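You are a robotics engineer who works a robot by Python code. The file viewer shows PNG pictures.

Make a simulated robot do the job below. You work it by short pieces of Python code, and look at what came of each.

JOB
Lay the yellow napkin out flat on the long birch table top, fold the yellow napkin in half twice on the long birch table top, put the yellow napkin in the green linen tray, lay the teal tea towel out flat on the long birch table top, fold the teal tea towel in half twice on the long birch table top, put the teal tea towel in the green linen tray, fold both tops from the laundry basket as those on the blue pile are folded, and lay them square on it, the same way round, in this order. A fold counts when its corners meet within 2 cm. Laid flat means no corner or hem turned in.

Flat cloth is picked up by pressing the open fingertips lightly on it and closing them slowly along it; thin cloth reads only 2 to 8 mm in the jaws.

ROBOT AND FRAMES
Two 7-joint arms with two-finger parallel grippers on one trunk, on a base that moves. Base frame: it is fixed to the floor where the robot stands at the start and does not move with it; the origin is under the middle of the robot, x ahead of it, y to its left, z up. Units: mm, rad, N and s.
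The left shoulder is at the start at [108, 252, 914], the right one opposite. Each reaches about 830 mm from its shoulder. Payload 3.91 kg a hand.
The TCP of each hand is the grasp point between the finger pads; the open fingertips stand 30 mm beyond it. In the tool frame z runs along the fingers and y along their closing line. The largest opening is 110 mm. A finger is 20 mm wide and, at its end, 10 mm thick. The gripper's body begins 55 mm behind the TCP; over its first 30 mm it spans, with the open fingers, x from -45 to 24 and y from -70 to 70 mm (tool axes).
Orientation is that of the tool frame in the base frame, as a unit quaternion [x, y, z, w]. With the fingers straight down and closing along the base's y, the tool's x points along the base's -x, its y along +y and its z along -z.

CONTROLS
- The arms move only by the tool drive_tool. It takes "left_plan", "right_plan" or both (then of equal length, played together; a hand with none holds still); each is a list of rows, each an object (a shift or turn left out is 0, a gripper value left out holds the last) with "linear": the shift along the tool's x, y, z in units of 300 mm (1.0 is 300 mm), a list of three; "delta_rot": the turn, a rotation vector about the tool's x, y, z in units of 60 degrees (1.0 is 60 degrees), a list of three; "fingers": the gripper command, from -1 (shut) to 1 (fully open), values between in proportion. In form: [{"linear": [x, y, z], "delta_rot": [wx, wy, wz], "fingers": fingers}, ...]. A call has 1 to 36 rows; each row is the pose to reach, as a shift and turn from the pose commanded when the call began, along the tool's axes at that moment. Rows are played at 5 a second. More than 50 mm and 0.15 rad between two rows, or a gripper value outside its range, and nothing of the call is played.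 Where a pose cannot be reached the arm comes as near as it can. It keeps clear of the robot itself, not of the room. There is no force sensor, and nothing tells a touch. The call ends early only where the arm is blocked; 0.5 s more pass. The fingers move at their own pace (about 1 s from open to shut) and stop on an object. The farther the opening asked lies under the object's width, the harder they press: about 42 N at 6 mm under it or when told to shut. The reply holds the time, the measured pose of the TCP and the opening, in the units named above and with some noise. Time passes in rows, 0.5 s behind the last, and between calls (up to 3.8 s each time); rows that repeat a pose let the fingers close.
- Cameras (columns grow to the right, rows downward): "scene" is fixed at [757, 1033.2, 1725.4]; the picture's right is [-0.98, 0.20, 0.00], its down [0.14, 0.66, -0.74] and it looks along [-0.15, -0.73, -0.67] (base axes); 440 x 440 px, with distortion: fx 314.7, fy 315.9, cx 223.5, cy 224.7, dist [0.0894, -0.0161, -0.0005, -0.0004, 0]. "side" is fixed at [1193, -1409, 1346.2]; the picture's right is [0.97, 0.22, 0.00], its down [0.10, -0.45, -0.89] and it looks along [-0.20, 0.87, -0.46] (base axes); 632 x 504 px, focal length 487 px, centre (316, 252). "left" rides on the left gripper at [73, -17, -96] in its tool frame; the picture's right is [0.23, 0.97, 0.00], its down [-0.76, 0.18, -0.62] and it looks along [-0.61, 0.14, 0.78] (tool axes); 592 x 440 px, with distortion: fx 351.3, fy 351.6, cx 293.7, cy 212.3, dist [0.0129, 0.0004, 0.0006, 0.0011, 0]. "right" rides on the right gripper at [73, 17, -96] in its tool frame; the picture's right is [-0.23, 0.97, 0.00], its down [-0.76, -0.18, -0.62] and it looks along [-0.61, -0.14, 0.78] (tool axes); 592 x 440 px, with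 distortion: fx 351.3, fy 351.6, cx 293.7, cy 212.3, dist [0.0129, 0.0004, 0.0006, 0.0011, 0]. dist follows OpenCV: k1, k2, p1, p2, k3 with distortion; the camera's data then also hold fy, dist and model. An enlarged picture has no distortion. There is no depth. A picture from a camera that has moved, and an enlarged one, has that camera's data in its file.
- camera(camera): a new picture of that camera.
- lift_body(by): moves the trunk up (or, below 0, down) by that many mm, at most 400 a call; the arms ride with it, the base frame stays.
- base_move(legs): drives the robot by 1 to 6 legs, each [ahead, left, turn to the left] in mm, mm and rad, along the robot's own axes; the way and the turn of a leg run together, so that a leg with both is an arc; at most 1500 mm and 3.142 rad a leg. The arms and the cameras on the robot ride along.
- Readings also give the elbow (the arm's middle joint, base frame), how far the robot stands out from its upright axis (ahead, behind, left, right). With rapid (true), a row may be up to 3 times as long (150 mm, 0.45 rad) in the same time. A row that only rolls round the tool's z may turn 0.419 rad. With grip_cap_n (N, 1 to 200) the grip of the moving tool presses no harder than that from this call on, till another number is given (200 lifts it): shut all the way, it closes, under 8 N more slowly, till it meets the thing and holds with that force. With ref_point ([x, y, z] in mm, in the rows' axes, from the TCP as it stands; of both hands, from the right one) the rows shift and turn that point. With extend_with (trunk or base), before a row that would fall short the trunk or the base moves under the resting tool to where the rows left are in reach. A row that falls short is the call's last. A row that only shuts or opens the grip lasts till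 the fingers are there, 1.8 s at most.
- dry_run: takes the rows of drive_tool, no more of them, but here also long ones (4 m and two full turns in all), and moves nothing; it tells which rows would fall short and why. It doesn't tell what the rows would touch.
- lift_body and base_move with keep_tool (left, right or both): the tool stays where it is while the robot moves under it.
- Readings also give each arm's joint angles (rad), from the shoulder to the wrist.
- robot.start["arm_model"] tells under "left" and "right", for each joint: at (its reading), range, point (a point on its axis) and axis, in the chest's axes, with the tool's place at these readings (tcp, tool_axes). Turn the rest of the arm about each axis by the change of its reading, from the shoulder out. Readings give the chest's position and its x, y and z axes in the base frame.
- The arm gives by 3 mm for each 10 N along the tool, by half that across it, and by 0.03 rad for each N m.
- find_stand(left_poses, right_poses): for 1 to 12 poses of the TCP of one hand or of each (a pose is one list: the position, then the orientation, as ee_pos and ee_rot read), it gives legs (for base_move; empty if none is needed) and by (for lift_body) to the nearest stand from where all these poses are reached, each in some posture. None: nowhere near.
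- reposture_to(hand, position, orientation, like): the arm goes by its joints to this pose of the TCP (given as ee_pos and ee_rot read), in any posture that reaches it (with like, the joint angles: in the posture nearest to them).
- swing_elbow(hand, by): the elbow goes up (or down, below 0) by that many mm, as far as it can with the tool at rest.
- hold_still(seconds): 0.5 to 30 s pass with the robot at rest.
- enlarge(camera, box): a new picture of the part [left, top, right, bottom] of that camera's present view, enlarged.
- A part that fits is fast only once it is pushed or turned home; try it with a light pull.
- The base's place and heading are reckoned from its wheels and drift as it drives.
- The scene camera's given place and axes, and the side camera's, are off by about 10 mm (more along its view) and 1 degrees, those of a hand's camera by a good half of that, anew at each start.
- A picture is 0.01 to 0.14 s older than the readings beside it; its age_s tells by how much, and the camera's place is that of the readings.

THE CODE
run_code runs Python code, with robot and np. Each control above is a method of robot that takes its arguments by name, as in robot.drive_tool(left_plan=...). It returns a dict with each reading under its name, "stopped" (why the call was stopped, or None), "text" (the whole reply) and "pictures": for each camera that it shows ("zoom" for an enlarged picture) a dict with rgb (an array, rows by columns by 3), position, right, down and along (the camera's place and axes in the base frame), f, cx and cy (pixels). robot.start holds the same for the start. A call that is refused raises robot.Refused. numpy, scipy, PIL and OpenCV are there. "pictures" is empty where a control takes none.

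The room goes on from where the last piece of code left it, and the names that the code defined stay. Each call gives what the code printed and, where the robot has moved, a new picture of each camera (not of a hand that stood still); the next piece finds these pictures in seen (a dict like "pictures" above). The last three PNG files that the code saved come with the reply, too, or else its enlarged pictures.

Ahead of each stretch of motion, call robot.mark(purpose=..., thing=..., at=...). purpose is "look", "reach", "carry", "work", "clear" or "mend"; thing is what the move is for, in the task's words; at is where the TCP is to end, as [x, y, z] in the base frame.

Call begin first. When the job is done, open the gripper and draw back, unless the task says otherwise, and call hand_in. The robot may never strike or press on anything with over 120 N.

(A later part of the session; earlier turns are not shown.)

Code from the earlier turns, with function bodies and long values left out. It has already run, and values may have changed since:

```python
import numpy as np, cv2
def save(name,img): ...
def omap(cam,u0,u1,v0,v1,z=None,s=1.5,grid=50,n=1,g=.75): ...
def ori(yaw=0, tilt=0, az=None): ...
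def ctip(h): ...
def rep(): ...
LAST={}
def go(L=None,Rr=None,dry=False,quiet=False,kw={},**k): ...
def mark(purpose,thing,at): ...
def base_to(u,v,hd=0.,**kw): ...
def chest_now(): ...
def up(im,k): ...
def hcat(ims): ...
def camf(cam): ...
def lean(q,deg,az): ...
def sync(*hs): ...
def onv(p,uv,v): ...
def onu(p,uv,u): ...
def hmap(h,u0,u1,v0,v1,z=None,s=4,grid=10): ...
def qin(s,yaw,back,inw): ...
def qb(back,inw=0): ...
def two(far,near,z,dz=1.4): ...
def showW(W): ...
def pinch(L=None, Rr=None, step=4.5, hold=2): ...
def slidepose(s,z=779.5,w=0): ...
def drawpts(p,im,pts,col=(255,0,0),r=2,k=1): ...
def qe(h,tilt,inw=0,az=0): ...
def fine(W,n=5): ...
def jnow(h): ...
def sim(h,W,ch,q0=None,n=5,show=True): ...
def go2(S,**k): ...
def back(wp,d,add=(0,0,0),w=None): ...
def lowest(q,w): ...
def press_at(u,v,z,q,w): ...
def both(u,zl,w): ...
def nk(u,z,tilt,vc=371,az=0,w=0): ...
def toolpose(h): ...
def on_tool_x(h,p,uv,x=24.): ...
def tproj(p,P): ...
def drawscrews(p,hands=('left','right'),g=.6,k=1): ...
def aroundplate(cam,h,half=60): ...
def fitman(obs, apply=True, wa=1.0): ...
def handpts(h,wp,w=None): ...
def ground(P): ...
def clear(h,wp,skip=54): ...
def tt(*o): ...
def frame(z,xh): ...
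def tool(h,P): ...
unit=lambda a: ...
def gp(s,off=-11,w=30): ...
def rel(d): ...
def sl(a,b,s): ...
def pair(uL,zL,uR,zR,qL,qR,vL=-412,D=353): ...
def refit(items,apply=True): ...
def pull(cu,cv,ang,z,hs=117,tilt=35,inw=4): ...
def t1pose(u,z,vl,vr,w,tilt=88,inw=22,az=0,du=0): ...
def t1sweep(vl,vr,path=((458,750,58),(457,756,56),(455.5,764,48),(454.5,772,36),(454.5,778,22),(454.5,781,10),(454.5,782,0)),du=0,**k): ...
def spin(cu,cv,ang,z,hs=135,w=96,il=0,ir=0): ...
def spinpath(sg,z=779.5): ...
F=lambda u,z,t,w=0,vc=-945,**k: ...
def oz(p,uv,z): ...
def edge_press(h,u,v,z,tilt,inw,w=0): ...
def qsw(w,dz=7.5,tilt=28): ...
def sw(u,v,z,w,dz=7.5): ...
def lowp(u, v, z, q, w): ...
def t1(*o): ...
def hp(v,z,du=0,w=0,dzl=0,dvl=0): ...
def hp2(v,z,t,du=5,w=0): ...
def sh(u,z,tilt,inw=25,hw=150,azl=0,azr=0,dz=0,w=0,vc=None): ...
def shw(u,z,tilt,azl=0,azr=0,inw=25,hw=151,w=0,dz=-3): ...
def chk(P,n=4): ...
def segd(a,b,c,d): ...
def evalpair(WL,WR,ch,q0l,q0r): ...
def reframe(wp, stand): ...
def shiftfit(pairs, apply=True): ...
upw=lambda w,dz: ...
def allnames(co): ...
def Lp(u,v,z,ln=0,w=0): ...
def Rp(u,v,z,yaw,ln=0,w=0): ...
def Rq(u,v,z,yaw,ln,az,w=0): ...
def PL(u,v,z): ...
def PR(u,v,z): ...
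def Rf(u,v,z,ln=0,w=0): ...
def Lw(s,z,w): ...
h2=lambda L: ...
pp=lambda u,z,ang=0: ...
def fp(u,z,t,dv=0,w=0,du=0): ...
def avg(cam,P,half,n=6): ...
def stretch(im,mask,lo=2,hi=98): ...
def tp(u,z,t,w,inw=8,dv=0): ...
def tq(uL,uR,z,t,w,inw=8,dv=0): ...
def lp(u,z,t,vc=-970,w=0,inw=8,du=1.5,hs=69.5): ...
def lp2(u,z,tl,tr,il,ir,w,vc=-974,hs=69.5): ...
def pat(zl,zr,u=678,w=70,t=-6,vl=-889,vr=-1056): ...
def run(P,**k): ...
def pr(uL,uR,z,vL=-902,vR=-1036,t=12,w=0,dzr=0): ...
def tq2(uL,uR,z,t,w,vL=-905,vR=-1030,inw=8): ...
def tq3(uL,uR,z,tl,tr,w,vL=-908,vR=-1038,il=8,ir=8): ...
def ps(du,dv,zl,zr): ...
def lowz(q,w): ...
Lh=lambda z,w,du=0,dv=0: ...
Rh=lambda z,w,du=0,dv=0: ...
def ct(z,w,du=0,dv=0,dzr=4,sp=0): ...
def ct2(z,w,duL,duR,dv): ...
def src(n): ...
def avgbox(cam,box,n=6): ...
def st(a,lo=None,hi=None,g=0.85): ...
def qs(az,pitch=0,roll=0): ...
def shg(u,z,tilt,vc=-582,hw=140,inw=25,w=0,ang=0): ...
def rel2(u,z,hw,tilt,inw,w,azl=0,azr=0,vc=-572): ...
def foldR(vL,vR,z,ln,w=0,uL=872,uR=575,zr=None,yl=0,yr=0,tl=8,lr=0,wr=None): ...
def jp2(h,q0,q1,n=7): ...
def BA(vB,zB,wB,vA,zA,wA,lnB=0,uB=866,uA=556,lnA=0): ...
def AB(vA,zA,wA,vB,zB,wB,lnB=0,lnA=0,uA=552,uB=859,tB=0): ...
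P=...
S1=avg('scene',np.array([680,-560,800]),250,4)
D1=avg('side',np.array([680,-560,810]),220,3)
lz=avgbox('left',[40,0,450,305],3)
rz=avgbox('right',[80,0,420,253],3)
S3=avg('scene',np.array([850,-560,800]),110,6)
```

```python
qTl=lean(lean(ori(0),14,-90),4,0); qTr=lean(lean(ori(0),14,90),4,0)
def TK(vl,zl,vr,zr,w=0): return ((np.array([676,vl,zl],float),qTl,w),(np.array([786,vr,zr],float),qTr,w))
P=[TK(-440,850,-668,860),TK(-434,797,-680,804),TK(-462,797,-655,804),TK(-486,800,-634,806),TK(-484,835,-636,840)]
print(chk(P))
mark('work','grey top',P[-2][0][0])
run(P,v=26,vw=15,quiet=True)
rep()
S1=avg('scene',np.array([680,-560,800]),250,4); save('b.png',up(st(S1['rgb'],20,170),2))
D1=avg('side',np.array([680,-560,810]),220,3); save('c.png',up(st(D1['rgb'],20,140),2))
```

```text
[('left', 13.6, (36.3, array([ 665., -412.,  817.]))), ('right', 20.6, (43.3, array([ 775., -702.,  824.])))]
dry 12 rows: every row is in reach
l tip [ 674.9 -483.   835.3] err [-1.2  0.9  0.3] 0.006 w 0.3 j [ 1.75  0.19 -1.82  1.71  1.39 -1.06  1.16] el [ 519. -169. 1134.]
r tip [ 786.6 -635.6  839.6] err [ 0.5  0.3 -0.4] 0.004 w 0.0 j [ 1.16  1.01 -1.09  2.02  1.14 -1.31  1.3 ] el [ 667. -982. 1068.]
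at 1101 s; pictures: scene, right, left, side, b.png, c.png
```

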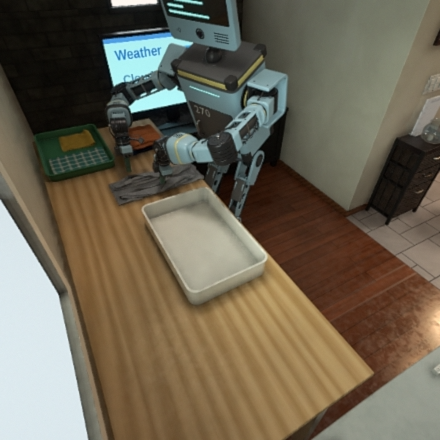

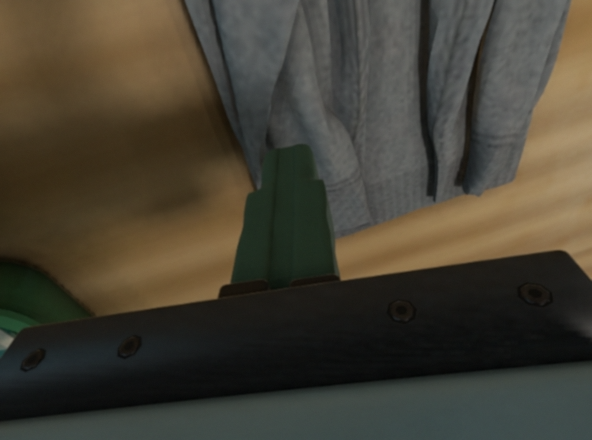

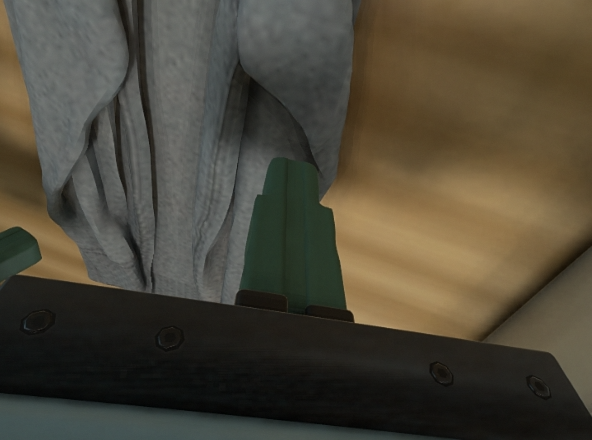

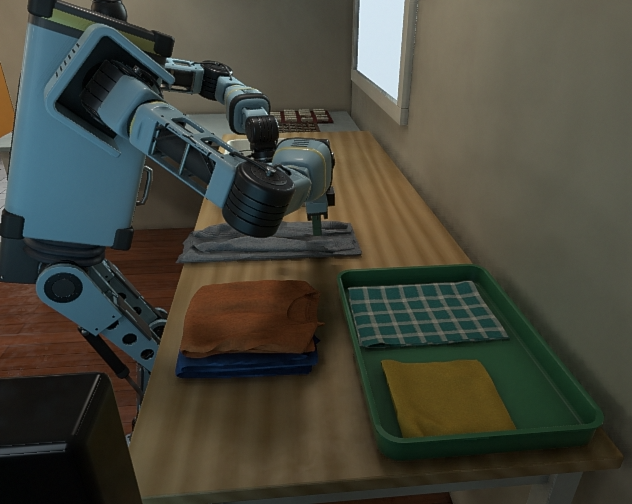

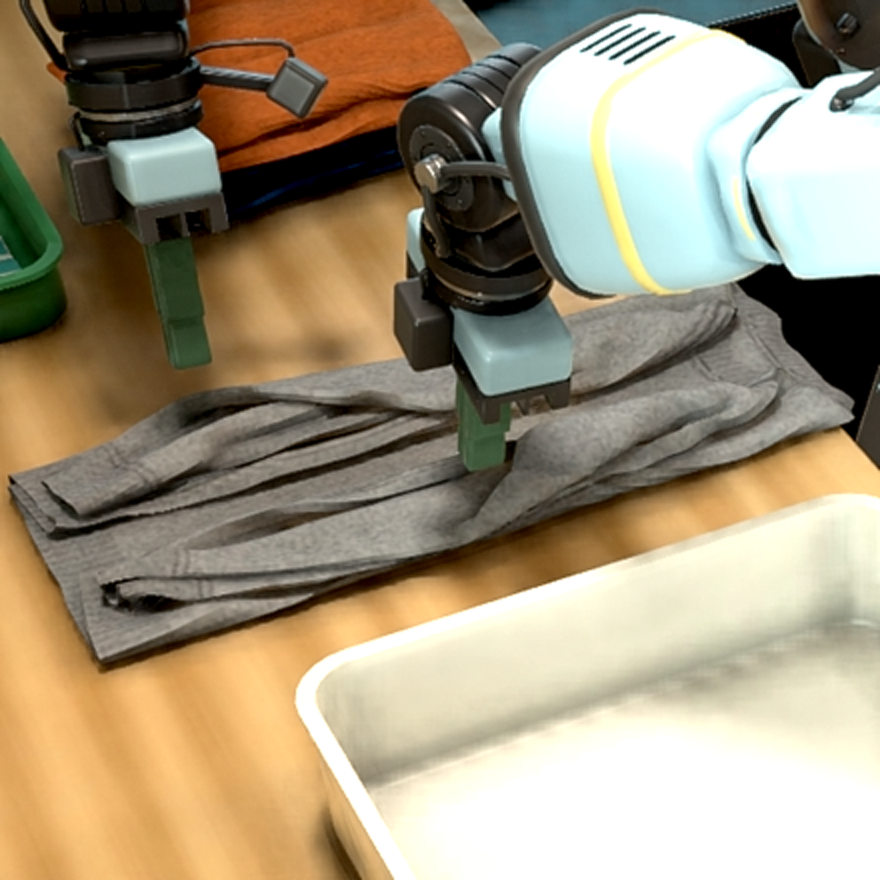

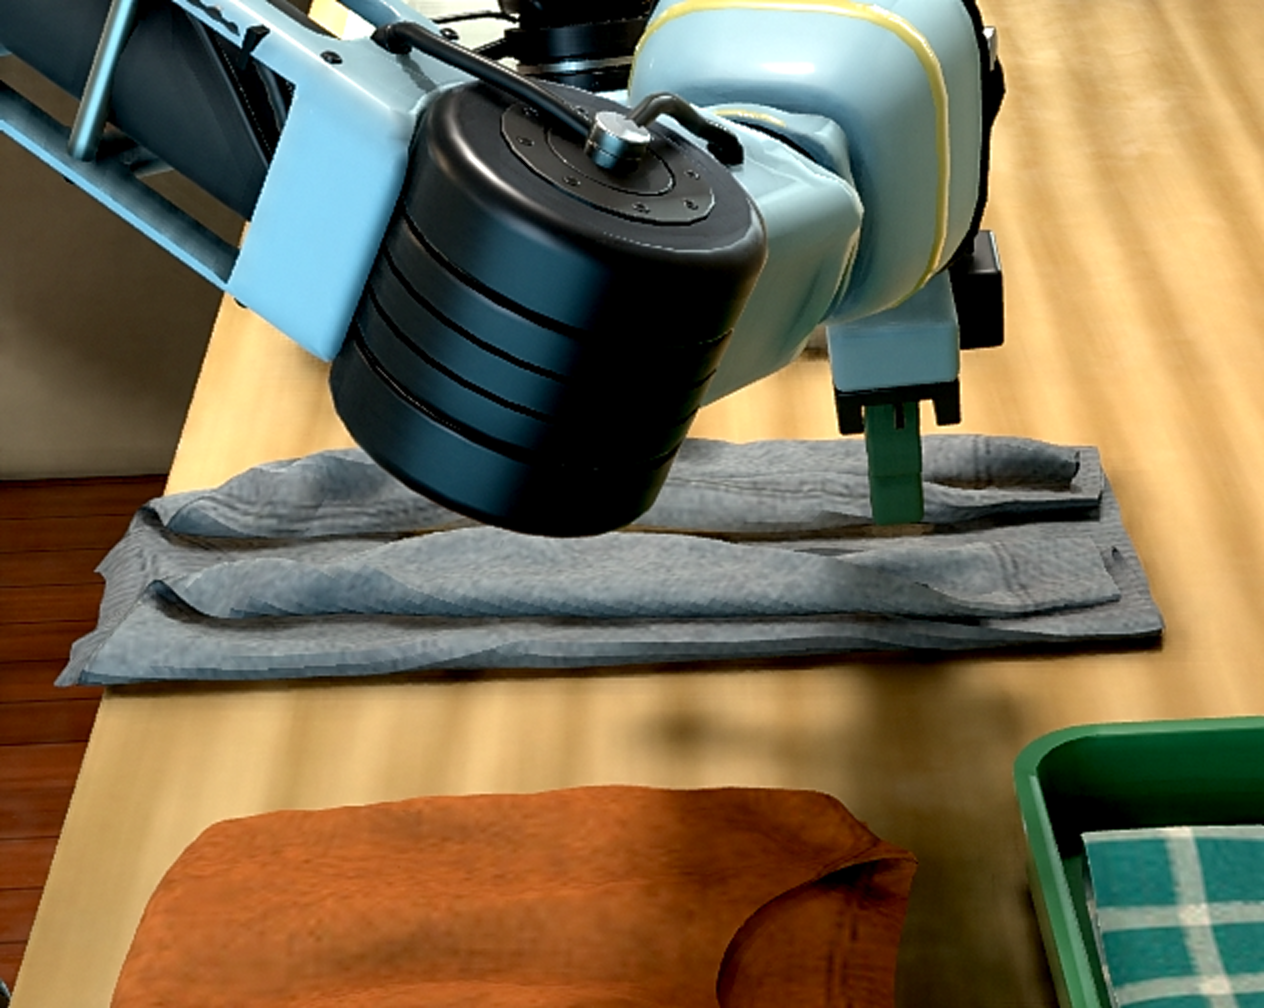

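```python
standC=(88,-568,0.0)
pre=pull(535,-568,0,895,72,35,4)
hl,hr=reframe(pre[0],standC),reframe(pre[1],standC); print(hl[0],hr[0])
qL0=toolpose('left')[1]; qR0=toolpose('right')[1]
P=[((np.array([672,-440,900.]),sl(qL0,hl[1],0.4),0),(np.array([765,-590,885.]),sl(qR0,hr[1],0.4),0)),(hl,hr)]
print(chk(P))
r=go(L=[p[0] for p in P],Rr=[p[1] for p in P],dry=True,v=42,vr=0.14)
ch=chest_now()
e,res=sim('left',[(ctip('left'),qL0)]+[p[0][:2] for p in P],ch); e,res=sim('right',[(ctip('right'),qR0)]+[p[1][:2] for p in P],ch)
```

```text
[ 680.23587695 -342.19040457  901.30717594] [ 727.09532995 -457.0480397   901.30717594]
[('left', 40.5, (91.6, array([ 665., -452.,  872.]))), ('right', 67.7, (90.9, array([ 772., -647.,  871.])))]
dry 16 rows: every row is in reach
l [ 676. -484.  835.] [ 1.75  0.19 -1.82  1.7   1.39 -1.06  1.16] 0.0 [ 520. -170. 1132.]
l [ 672. -440.  900.] [ 1.87  0.23 -1.76  1.91  1.23 -1.34  0.88] 0.0 [ 517. -155. 1172.]
l [ 680. -342.  901.] [ 1.86  0.47 -1.9   2.18  0.69 -1.4   0.3 ] 0.0 [ 469.  -92. 1166.]
r [ 786. -636.  840.] [ 1.16  1.01 -1.1   2.02  1.14 -1.31  1.3 ] 0.0 [ 665. -979. 1067.]
r [ 765. -590.  885.] [ 1.24  0.83 -1.11  2.19  0.89 -1.61  0.79] 0.0 [ 689. -927. 1051.]
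r [ 727. -457.  901.] [ 1.26  0.46 -1.29  2.16  0.43 -1.72 -0.18] 0.0 [ 698. -808. 1011.]
at 1101 s; pictures: scene, side
```

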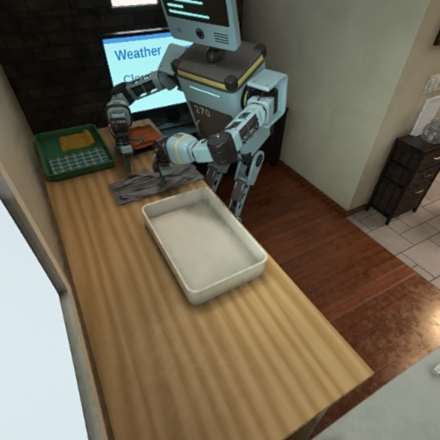

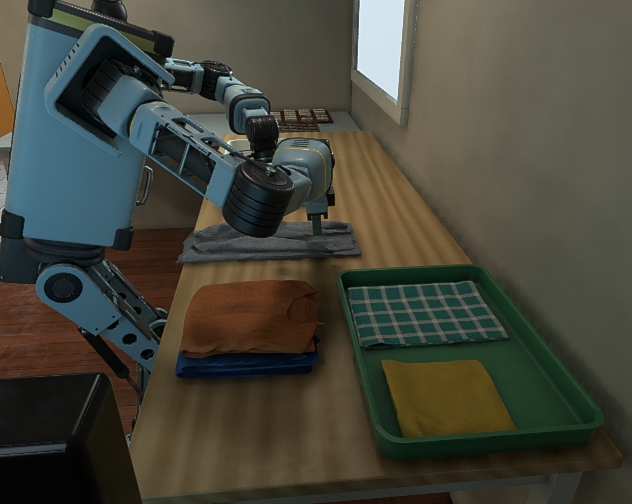

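```python
mark('reach','grey top',pre[0][0])
run(P,v=42,vr=0.14,quiet=True)
r=base_to(*standC); LAST['r']=r
rep()
za=aroundplate('side','right',70); zc=aroundplate('scene','left',45)
save('a.png',drawscrews(za,k=2)); save('b.png',drawscrews(zc,k=2))
```

```text
dry 16 rows: every row is in reach
base (array([  84.67538287, -569.30997935]), np.float64(-0.005634529627784102)) None
l tip [ 543.7 -508.8  901. ] err [0. 0. 0.] 0.000 w 0.3 j [ 2.14  0.33 -2.19  2.18  0.76 -1.19  0.55] el [ 454. -236. 1247.]
r tip [ 543.3 -631.8  901.8] err [0. 0. 0.] 0.000 w 0.0 j [ 1.6   0.49 -1.63  2.17  0.6  -1.56  0.1 ] el [ 421. -954. 1097.]
at 1107 s; pictures: scene, right, left, side, a.png, b.png
```

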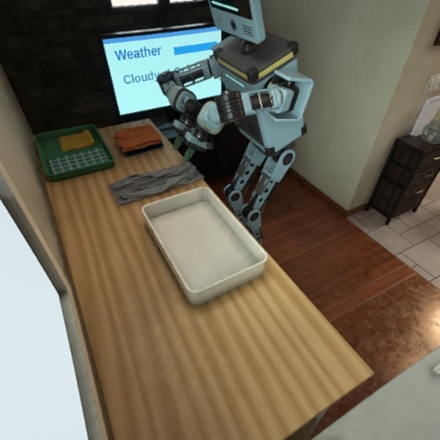

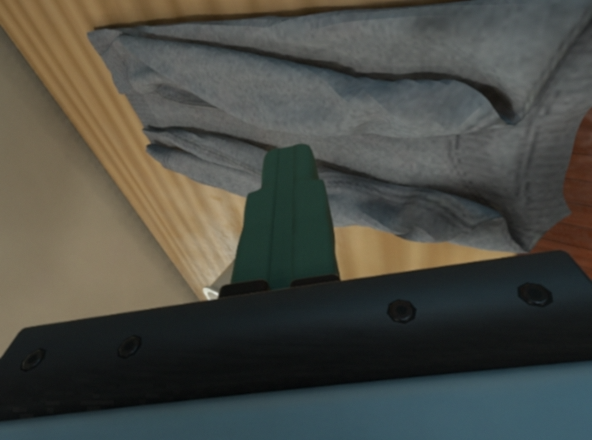

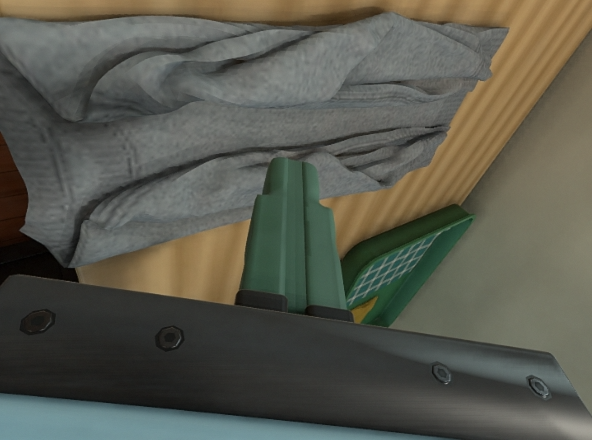

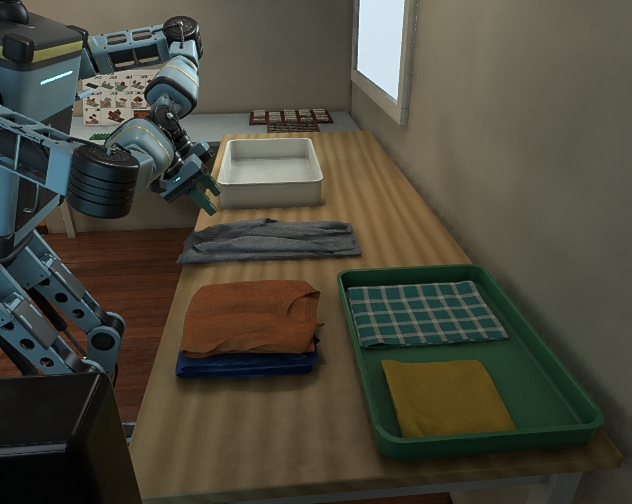

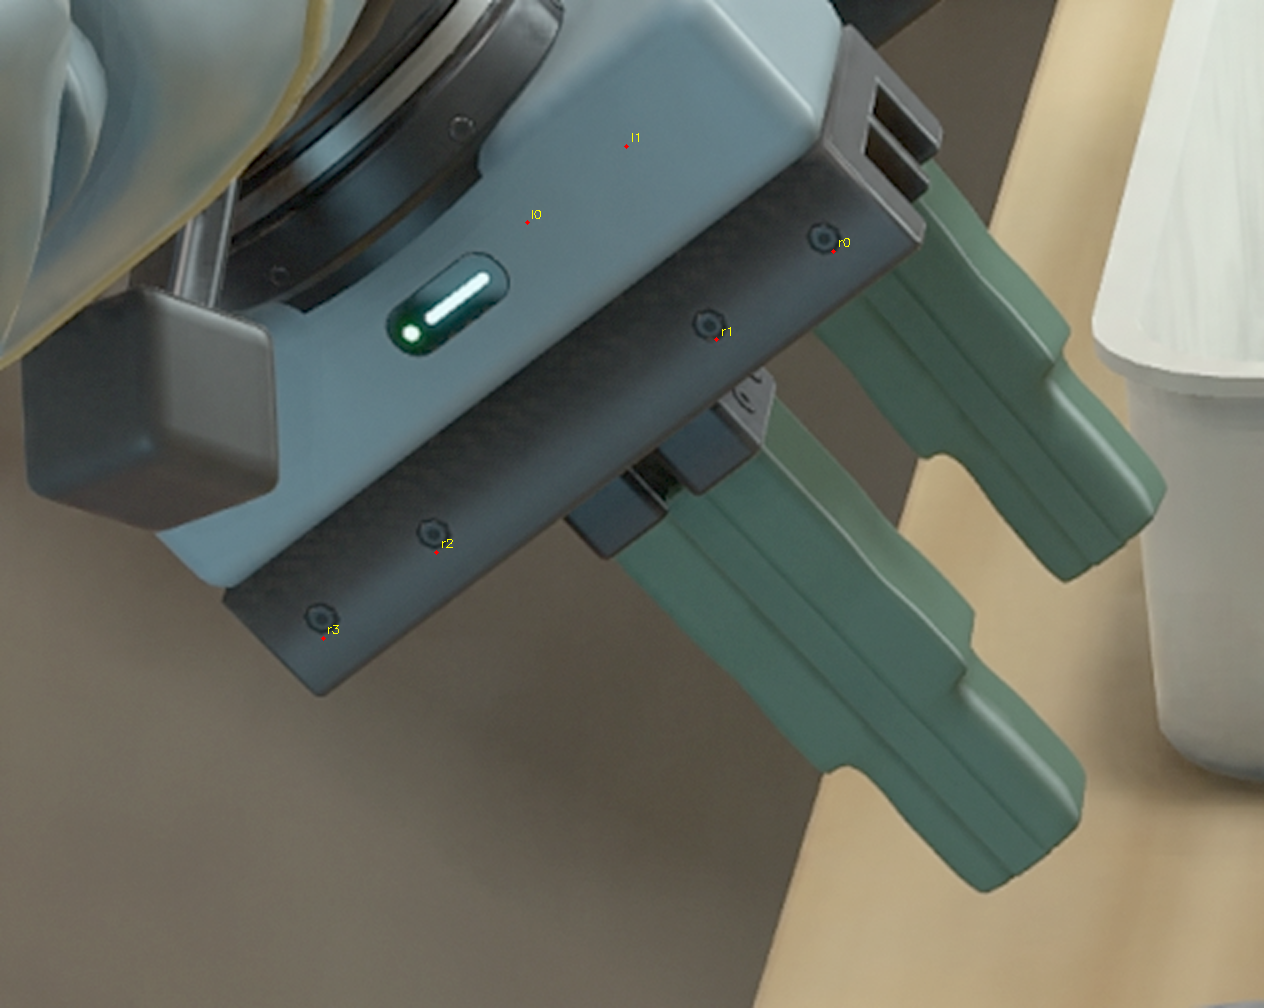

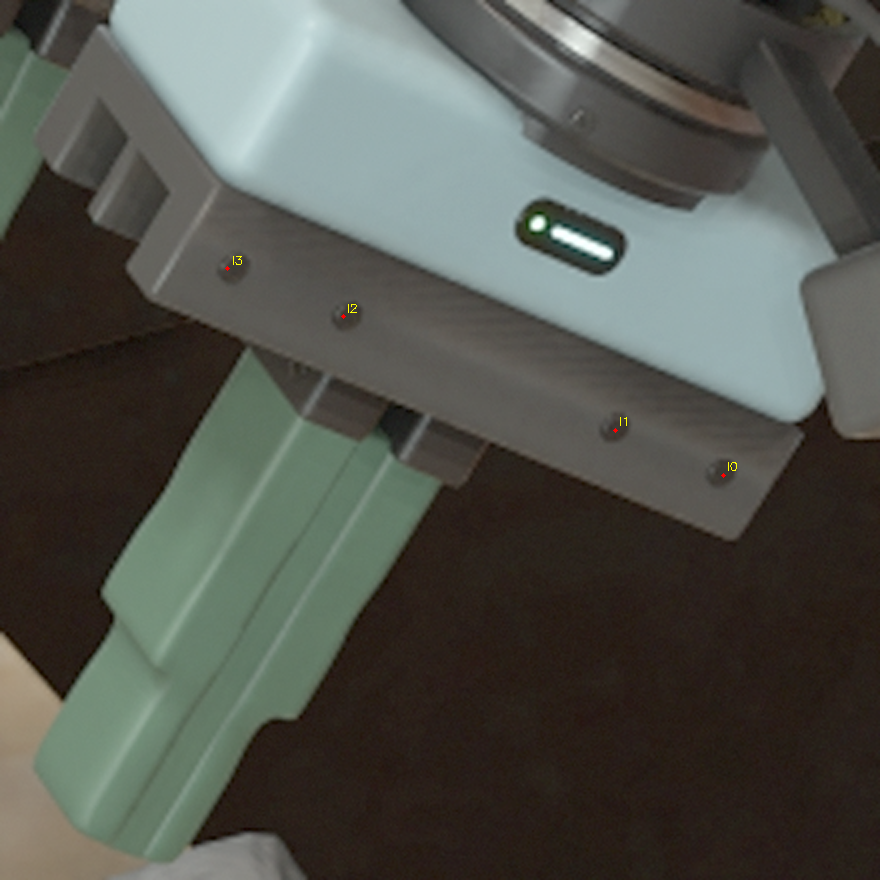

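```python
refit([(za,'right',h2([(824,238),(709,325),(433,533),(321,618)])),(zc,'left',h2([(233,268),(346,315),(613,427),(720,473)]))]); sync('left','right')
P=[pull(517,-568,0,830,74,35,4),pull(514,-568,0,790,74,35,4),pull(513,-568,0,783.5,74,35,4),pull(500,-568,0,783.5,74,35,4),pull(486,-568,0,783.5,74,35,4)]
print(chk(P))
mark('work','grey top',P[-1][0][0])
run(P[:2],v=36,quiet=True) if False else None
L=[p[0] for p in P]; Rr=[p[1] for p in P]
run(P,v=22,quiet=True)
rep()
S1=avg('scene',np.array([680,-560,800]),250,2); D1=avg('side',np.array([680,-560,810]),220,2)
save('b.png',up(st(S1['rgb'],20,170),2)); save('c.png',up(st(D1['rgb'],20,140),2))
```

```text
right [0 1 2 3] [-5. -6.]
left [3 2 1 0] [ 3. -0.]
du,dv,da*400,dz [-0.1  4.7 -2.6  1.3] res [ 0.6 -0.1  0.4  0.  -0.1  0.6 -0.3  0.7 -0.7 -0.3 -0.2 -0.1  0.7  0.3
  0.9  0.2 -0.8  1.3]
{'d': array([  1.4882942 , -12.20648765,   0.        ]), 'a': np.float64(0.010291227981555158)} (array([  84.60543473, -564.58790534]), np.float64(-0.012208772018444836))
[('left', 3.2, (20.2, array([ 494., -492.,  800.]))), ('right', 3.2, (20.2, array([ 494., -644.,  800.])))]
dry 8 rows: every row is in reach
l tip [ 494.7 -503.9  791.5] err [0.8 0.  1.6] 0.007 w 0.3 j [ 1.77  0.32 -2.22  2.12  0.43 -1.35  0.63] el [ 456. -240. 1127.]
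r tip [ 494.3 -632.9  790.2] err [ 0.5 -0.9  0.4] 0.004 w 0.0 j [ 1.39  0.48 -1.81  2.11  0.29 -1.47  0.21] el [ 389. -951. 1029.]
at 1109 s; pictures: scene, right, left, side, b.png, c.png
```

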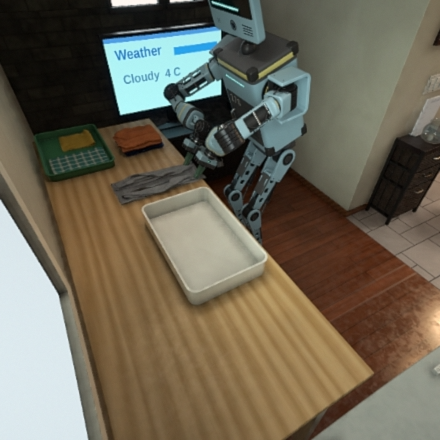

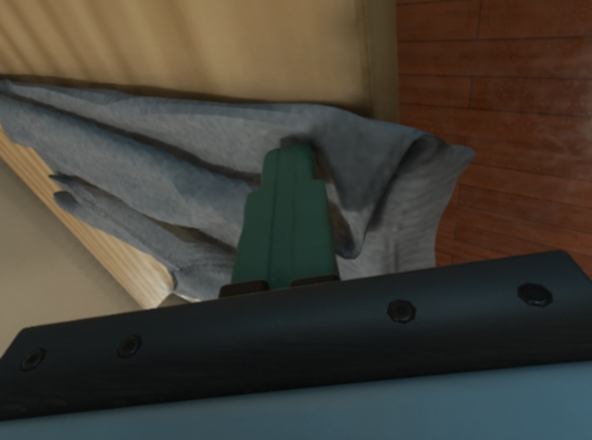

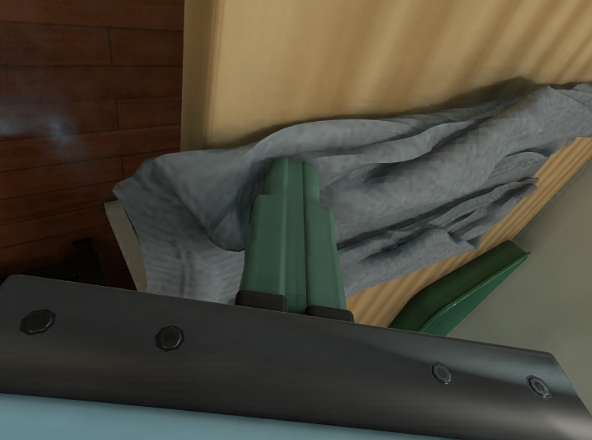

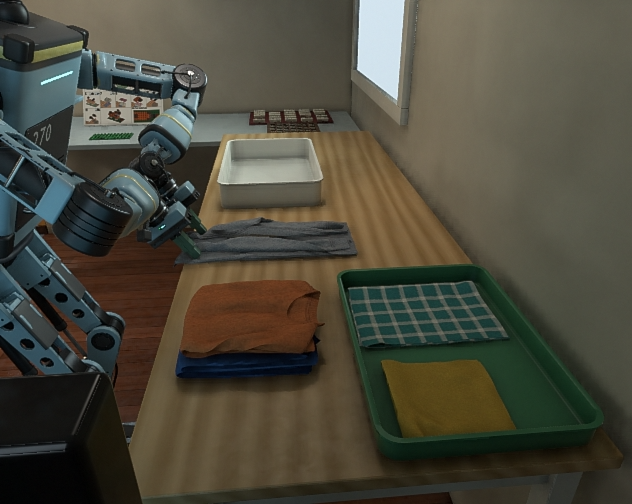

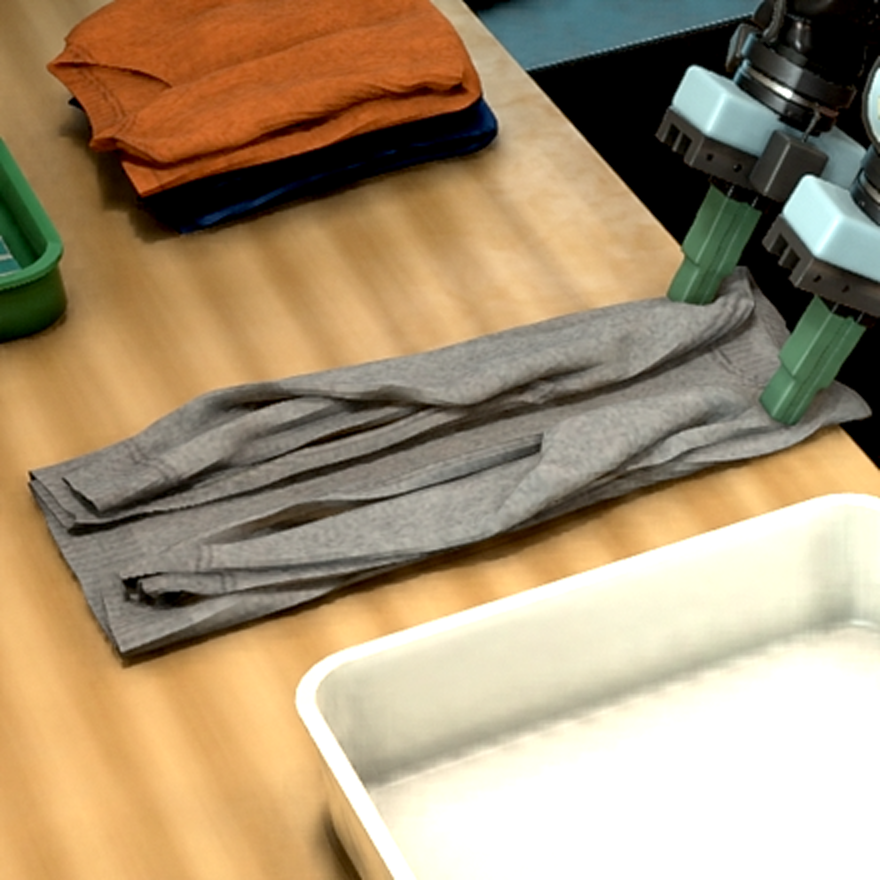

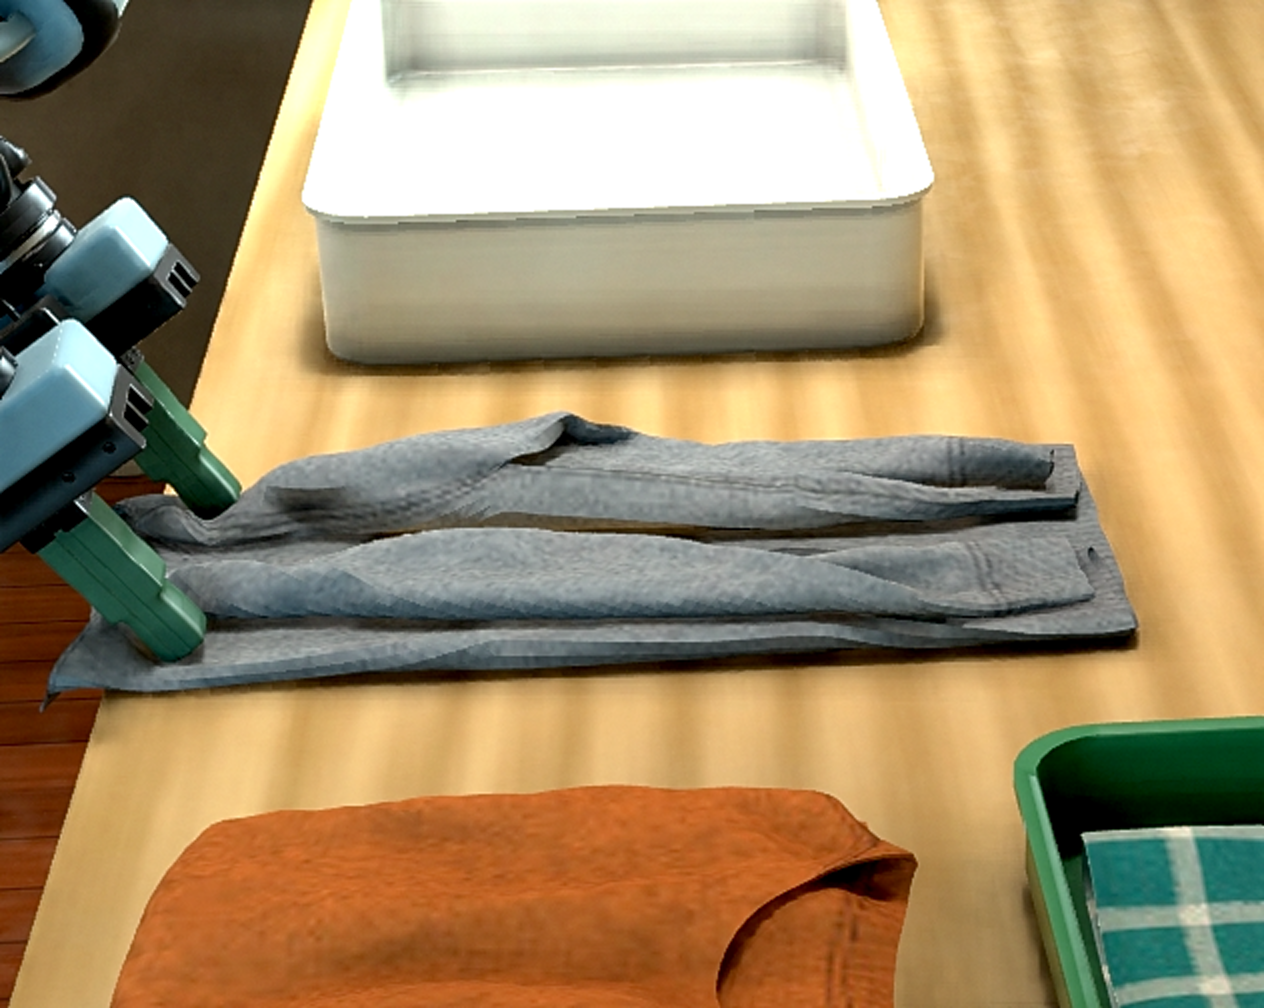

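```python
S4=avg('scene',np.array([460,-565,790]),95,4); D4=avg('side',np.array([470,-590,790]),85,3)
save('a.png',up(st(S4['rgb'],10,150),2)); save('b.png',up(st(D4['rgb'],10,130),2))
lz=camf('left'); rz=camf('right')
print('hem',tt((S1,122,652),(D1,1073,445)),tt((S1,28,472),(D1,1138,628)))
print('L corner',oz(lz,(146,159),786),'collar L',oz(lz,(112,190),760),'R corner',oz(rz,(424,131),786), 'table edge',oz(lz,(208,80),780.3),oz(rz,(372,60),780.3))
```

```text
hem (array([ 887.1, -473. ,  790.4]), array([0.7, 0.7])) (array([ 887.1, -656.3,  788.6]), array([0.5, 0.5]))
L corner [ 439.8 -484.6  786. ] collar L [ 433.6 -516.9  760. ] R corner [ 439.9 -656.   786. ] table edge [ 461.4 -462.6  780.3] [ 457.9 -674.7  780.3]
at 1109 s; pictures: a.png, b.png
```

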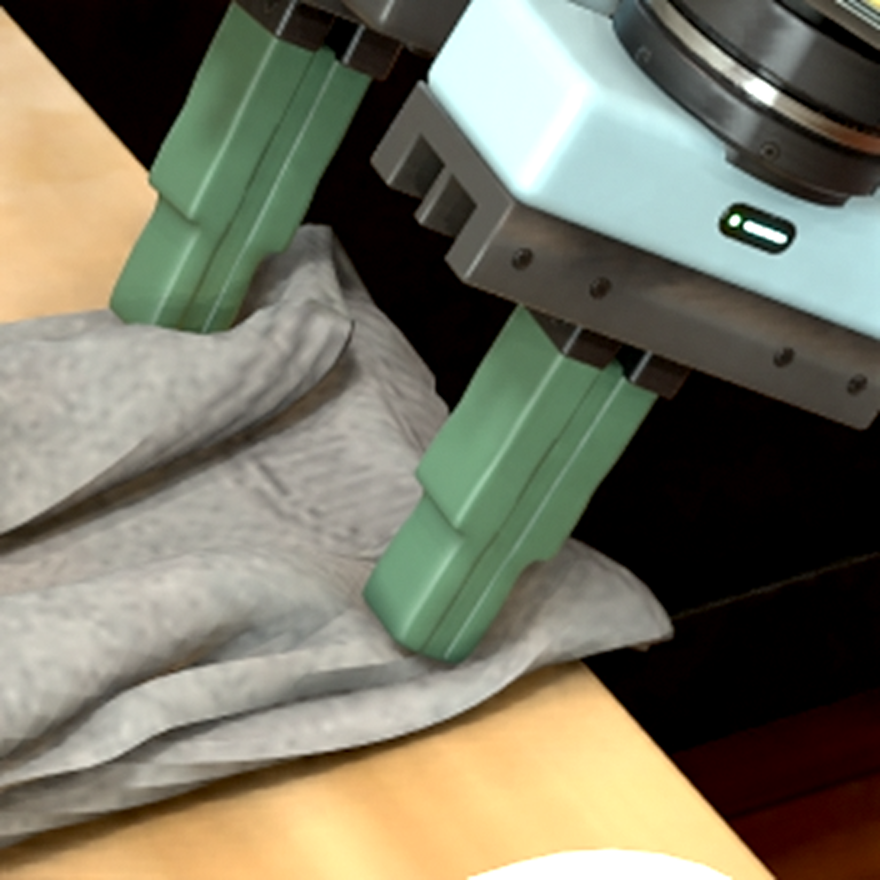

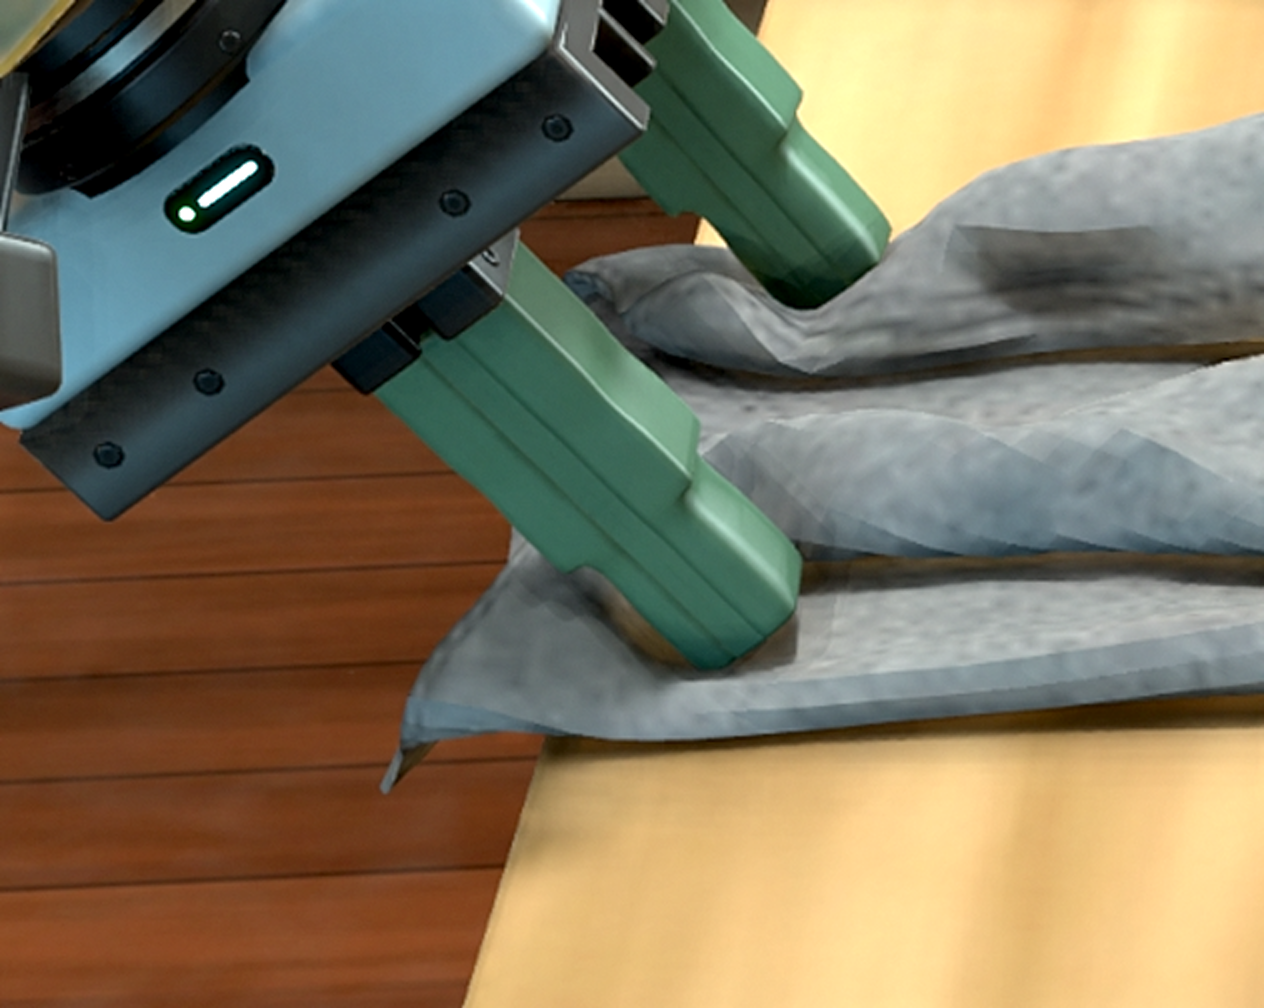

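```python
vl,vr_=-568+70,-568-72
P=[pull(476,-568,0,783,74,35,4),pull(475,-568,0,783,74,35,4),pull(473,-568,0,808,74,36,5)]
mid=t1pose(430,835,vl,vr_,30,tilt=52,inw=12)
mid2=t1pose(392,805,vl,vr_,60,tilt=74,inw=20)
pre=t1pose(392,770,vl,vr_,76)
P+= [mid,mid2,pre]
print(chk(P))
r=go(L=[p[0] for p in P],Rr=[p[1] for p in P],dry=True,v=22)
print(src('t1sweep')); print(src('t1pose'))
```

```text
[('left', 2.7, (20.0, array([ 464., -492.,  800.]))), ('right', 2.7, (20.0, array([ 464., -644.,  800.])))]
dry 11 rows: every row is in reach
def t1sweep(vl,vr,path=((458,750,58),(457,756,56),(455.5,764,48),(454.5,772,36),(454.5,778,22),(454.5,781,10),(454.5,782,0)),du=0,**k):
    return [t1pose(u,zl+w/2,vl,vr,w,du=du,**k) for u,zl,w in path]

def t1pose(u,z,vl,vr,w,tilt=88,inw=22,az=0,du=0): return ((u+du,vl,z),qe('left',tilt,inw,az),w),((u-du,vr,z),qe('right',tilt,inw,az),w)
at 1109 s; pictures: scene, side
```

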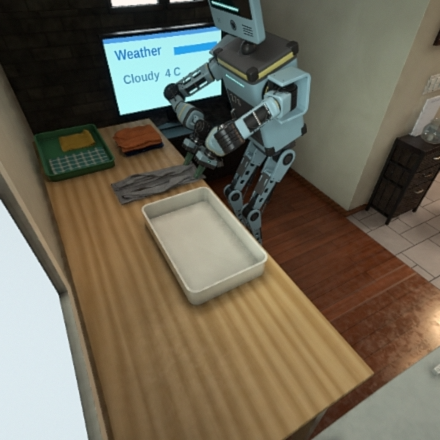

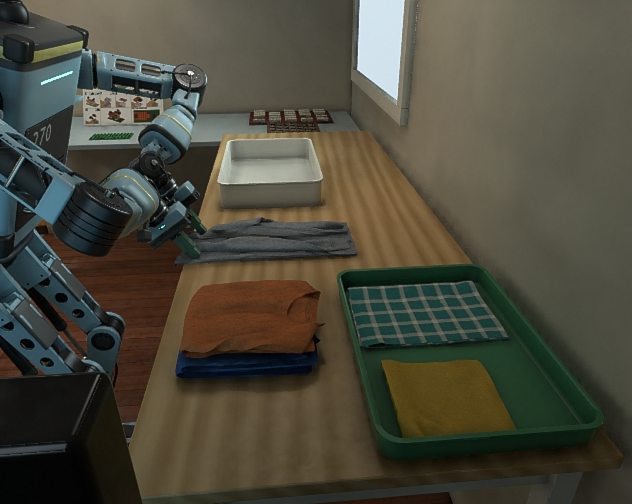

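```python
mark('work','grey top',pull(476,-568,0,783,74,35,4)[0][0])
run([pull(481,-568,0,783,74,35,4),pull(475,-568,0,783,74,35,4)],v=6,quiet=True)
mark('reach','grey top',(394,vl,776))
P=[pull(474,-568,0,815,74,36,5),t1pose(432,845,vl,vr_,30,tilt=52,inw=12),t1pose(390,812,vl,vr_,60,tilt=74,inw=20),t1pose(394,776,vl,vr_,76)]
run(P,v=30,vr=0.12,vw=12,quiet=True)
rep()
S4=avg('scene',np.array([450,-565,790]),110,4); D4=avg('side',np.array([460,-590,790]),95,3)
save('a.png',up(st(S4['rgb'],10,150),2)); save('b.png',up(st(D4['rgb'],10,130),2))
lz=camf('left'); rz=camf('right'); save('c.png',hcat([up(st(lz['rgb'],10,140),1),up(st(rz['rgb'],10,140),1)]))
```

```text
dry 2 rows: every row is in reach
dry 11 rows: every row is in reach
l tip [ 394.  -498.3  776.9] err [-0.  -0.3  0.9] 0.003 w 75.8 j [ 1.15  0.36 -2.46  1.88 -1.08 -1.84  0.55] el [ 353. -216.  954.]
r tip [ 393.3 -641.   775.5] err [-0.7 -1.  -0.6] 0.002 w 75.8 j [ 0.96  0.55 -2.17  1.88 -1.28 -1.57  0.45] el [ 285. -971.  940.]
at 1113 s; pictures: scene, right, left, side, a.png, b.png, c.png
```

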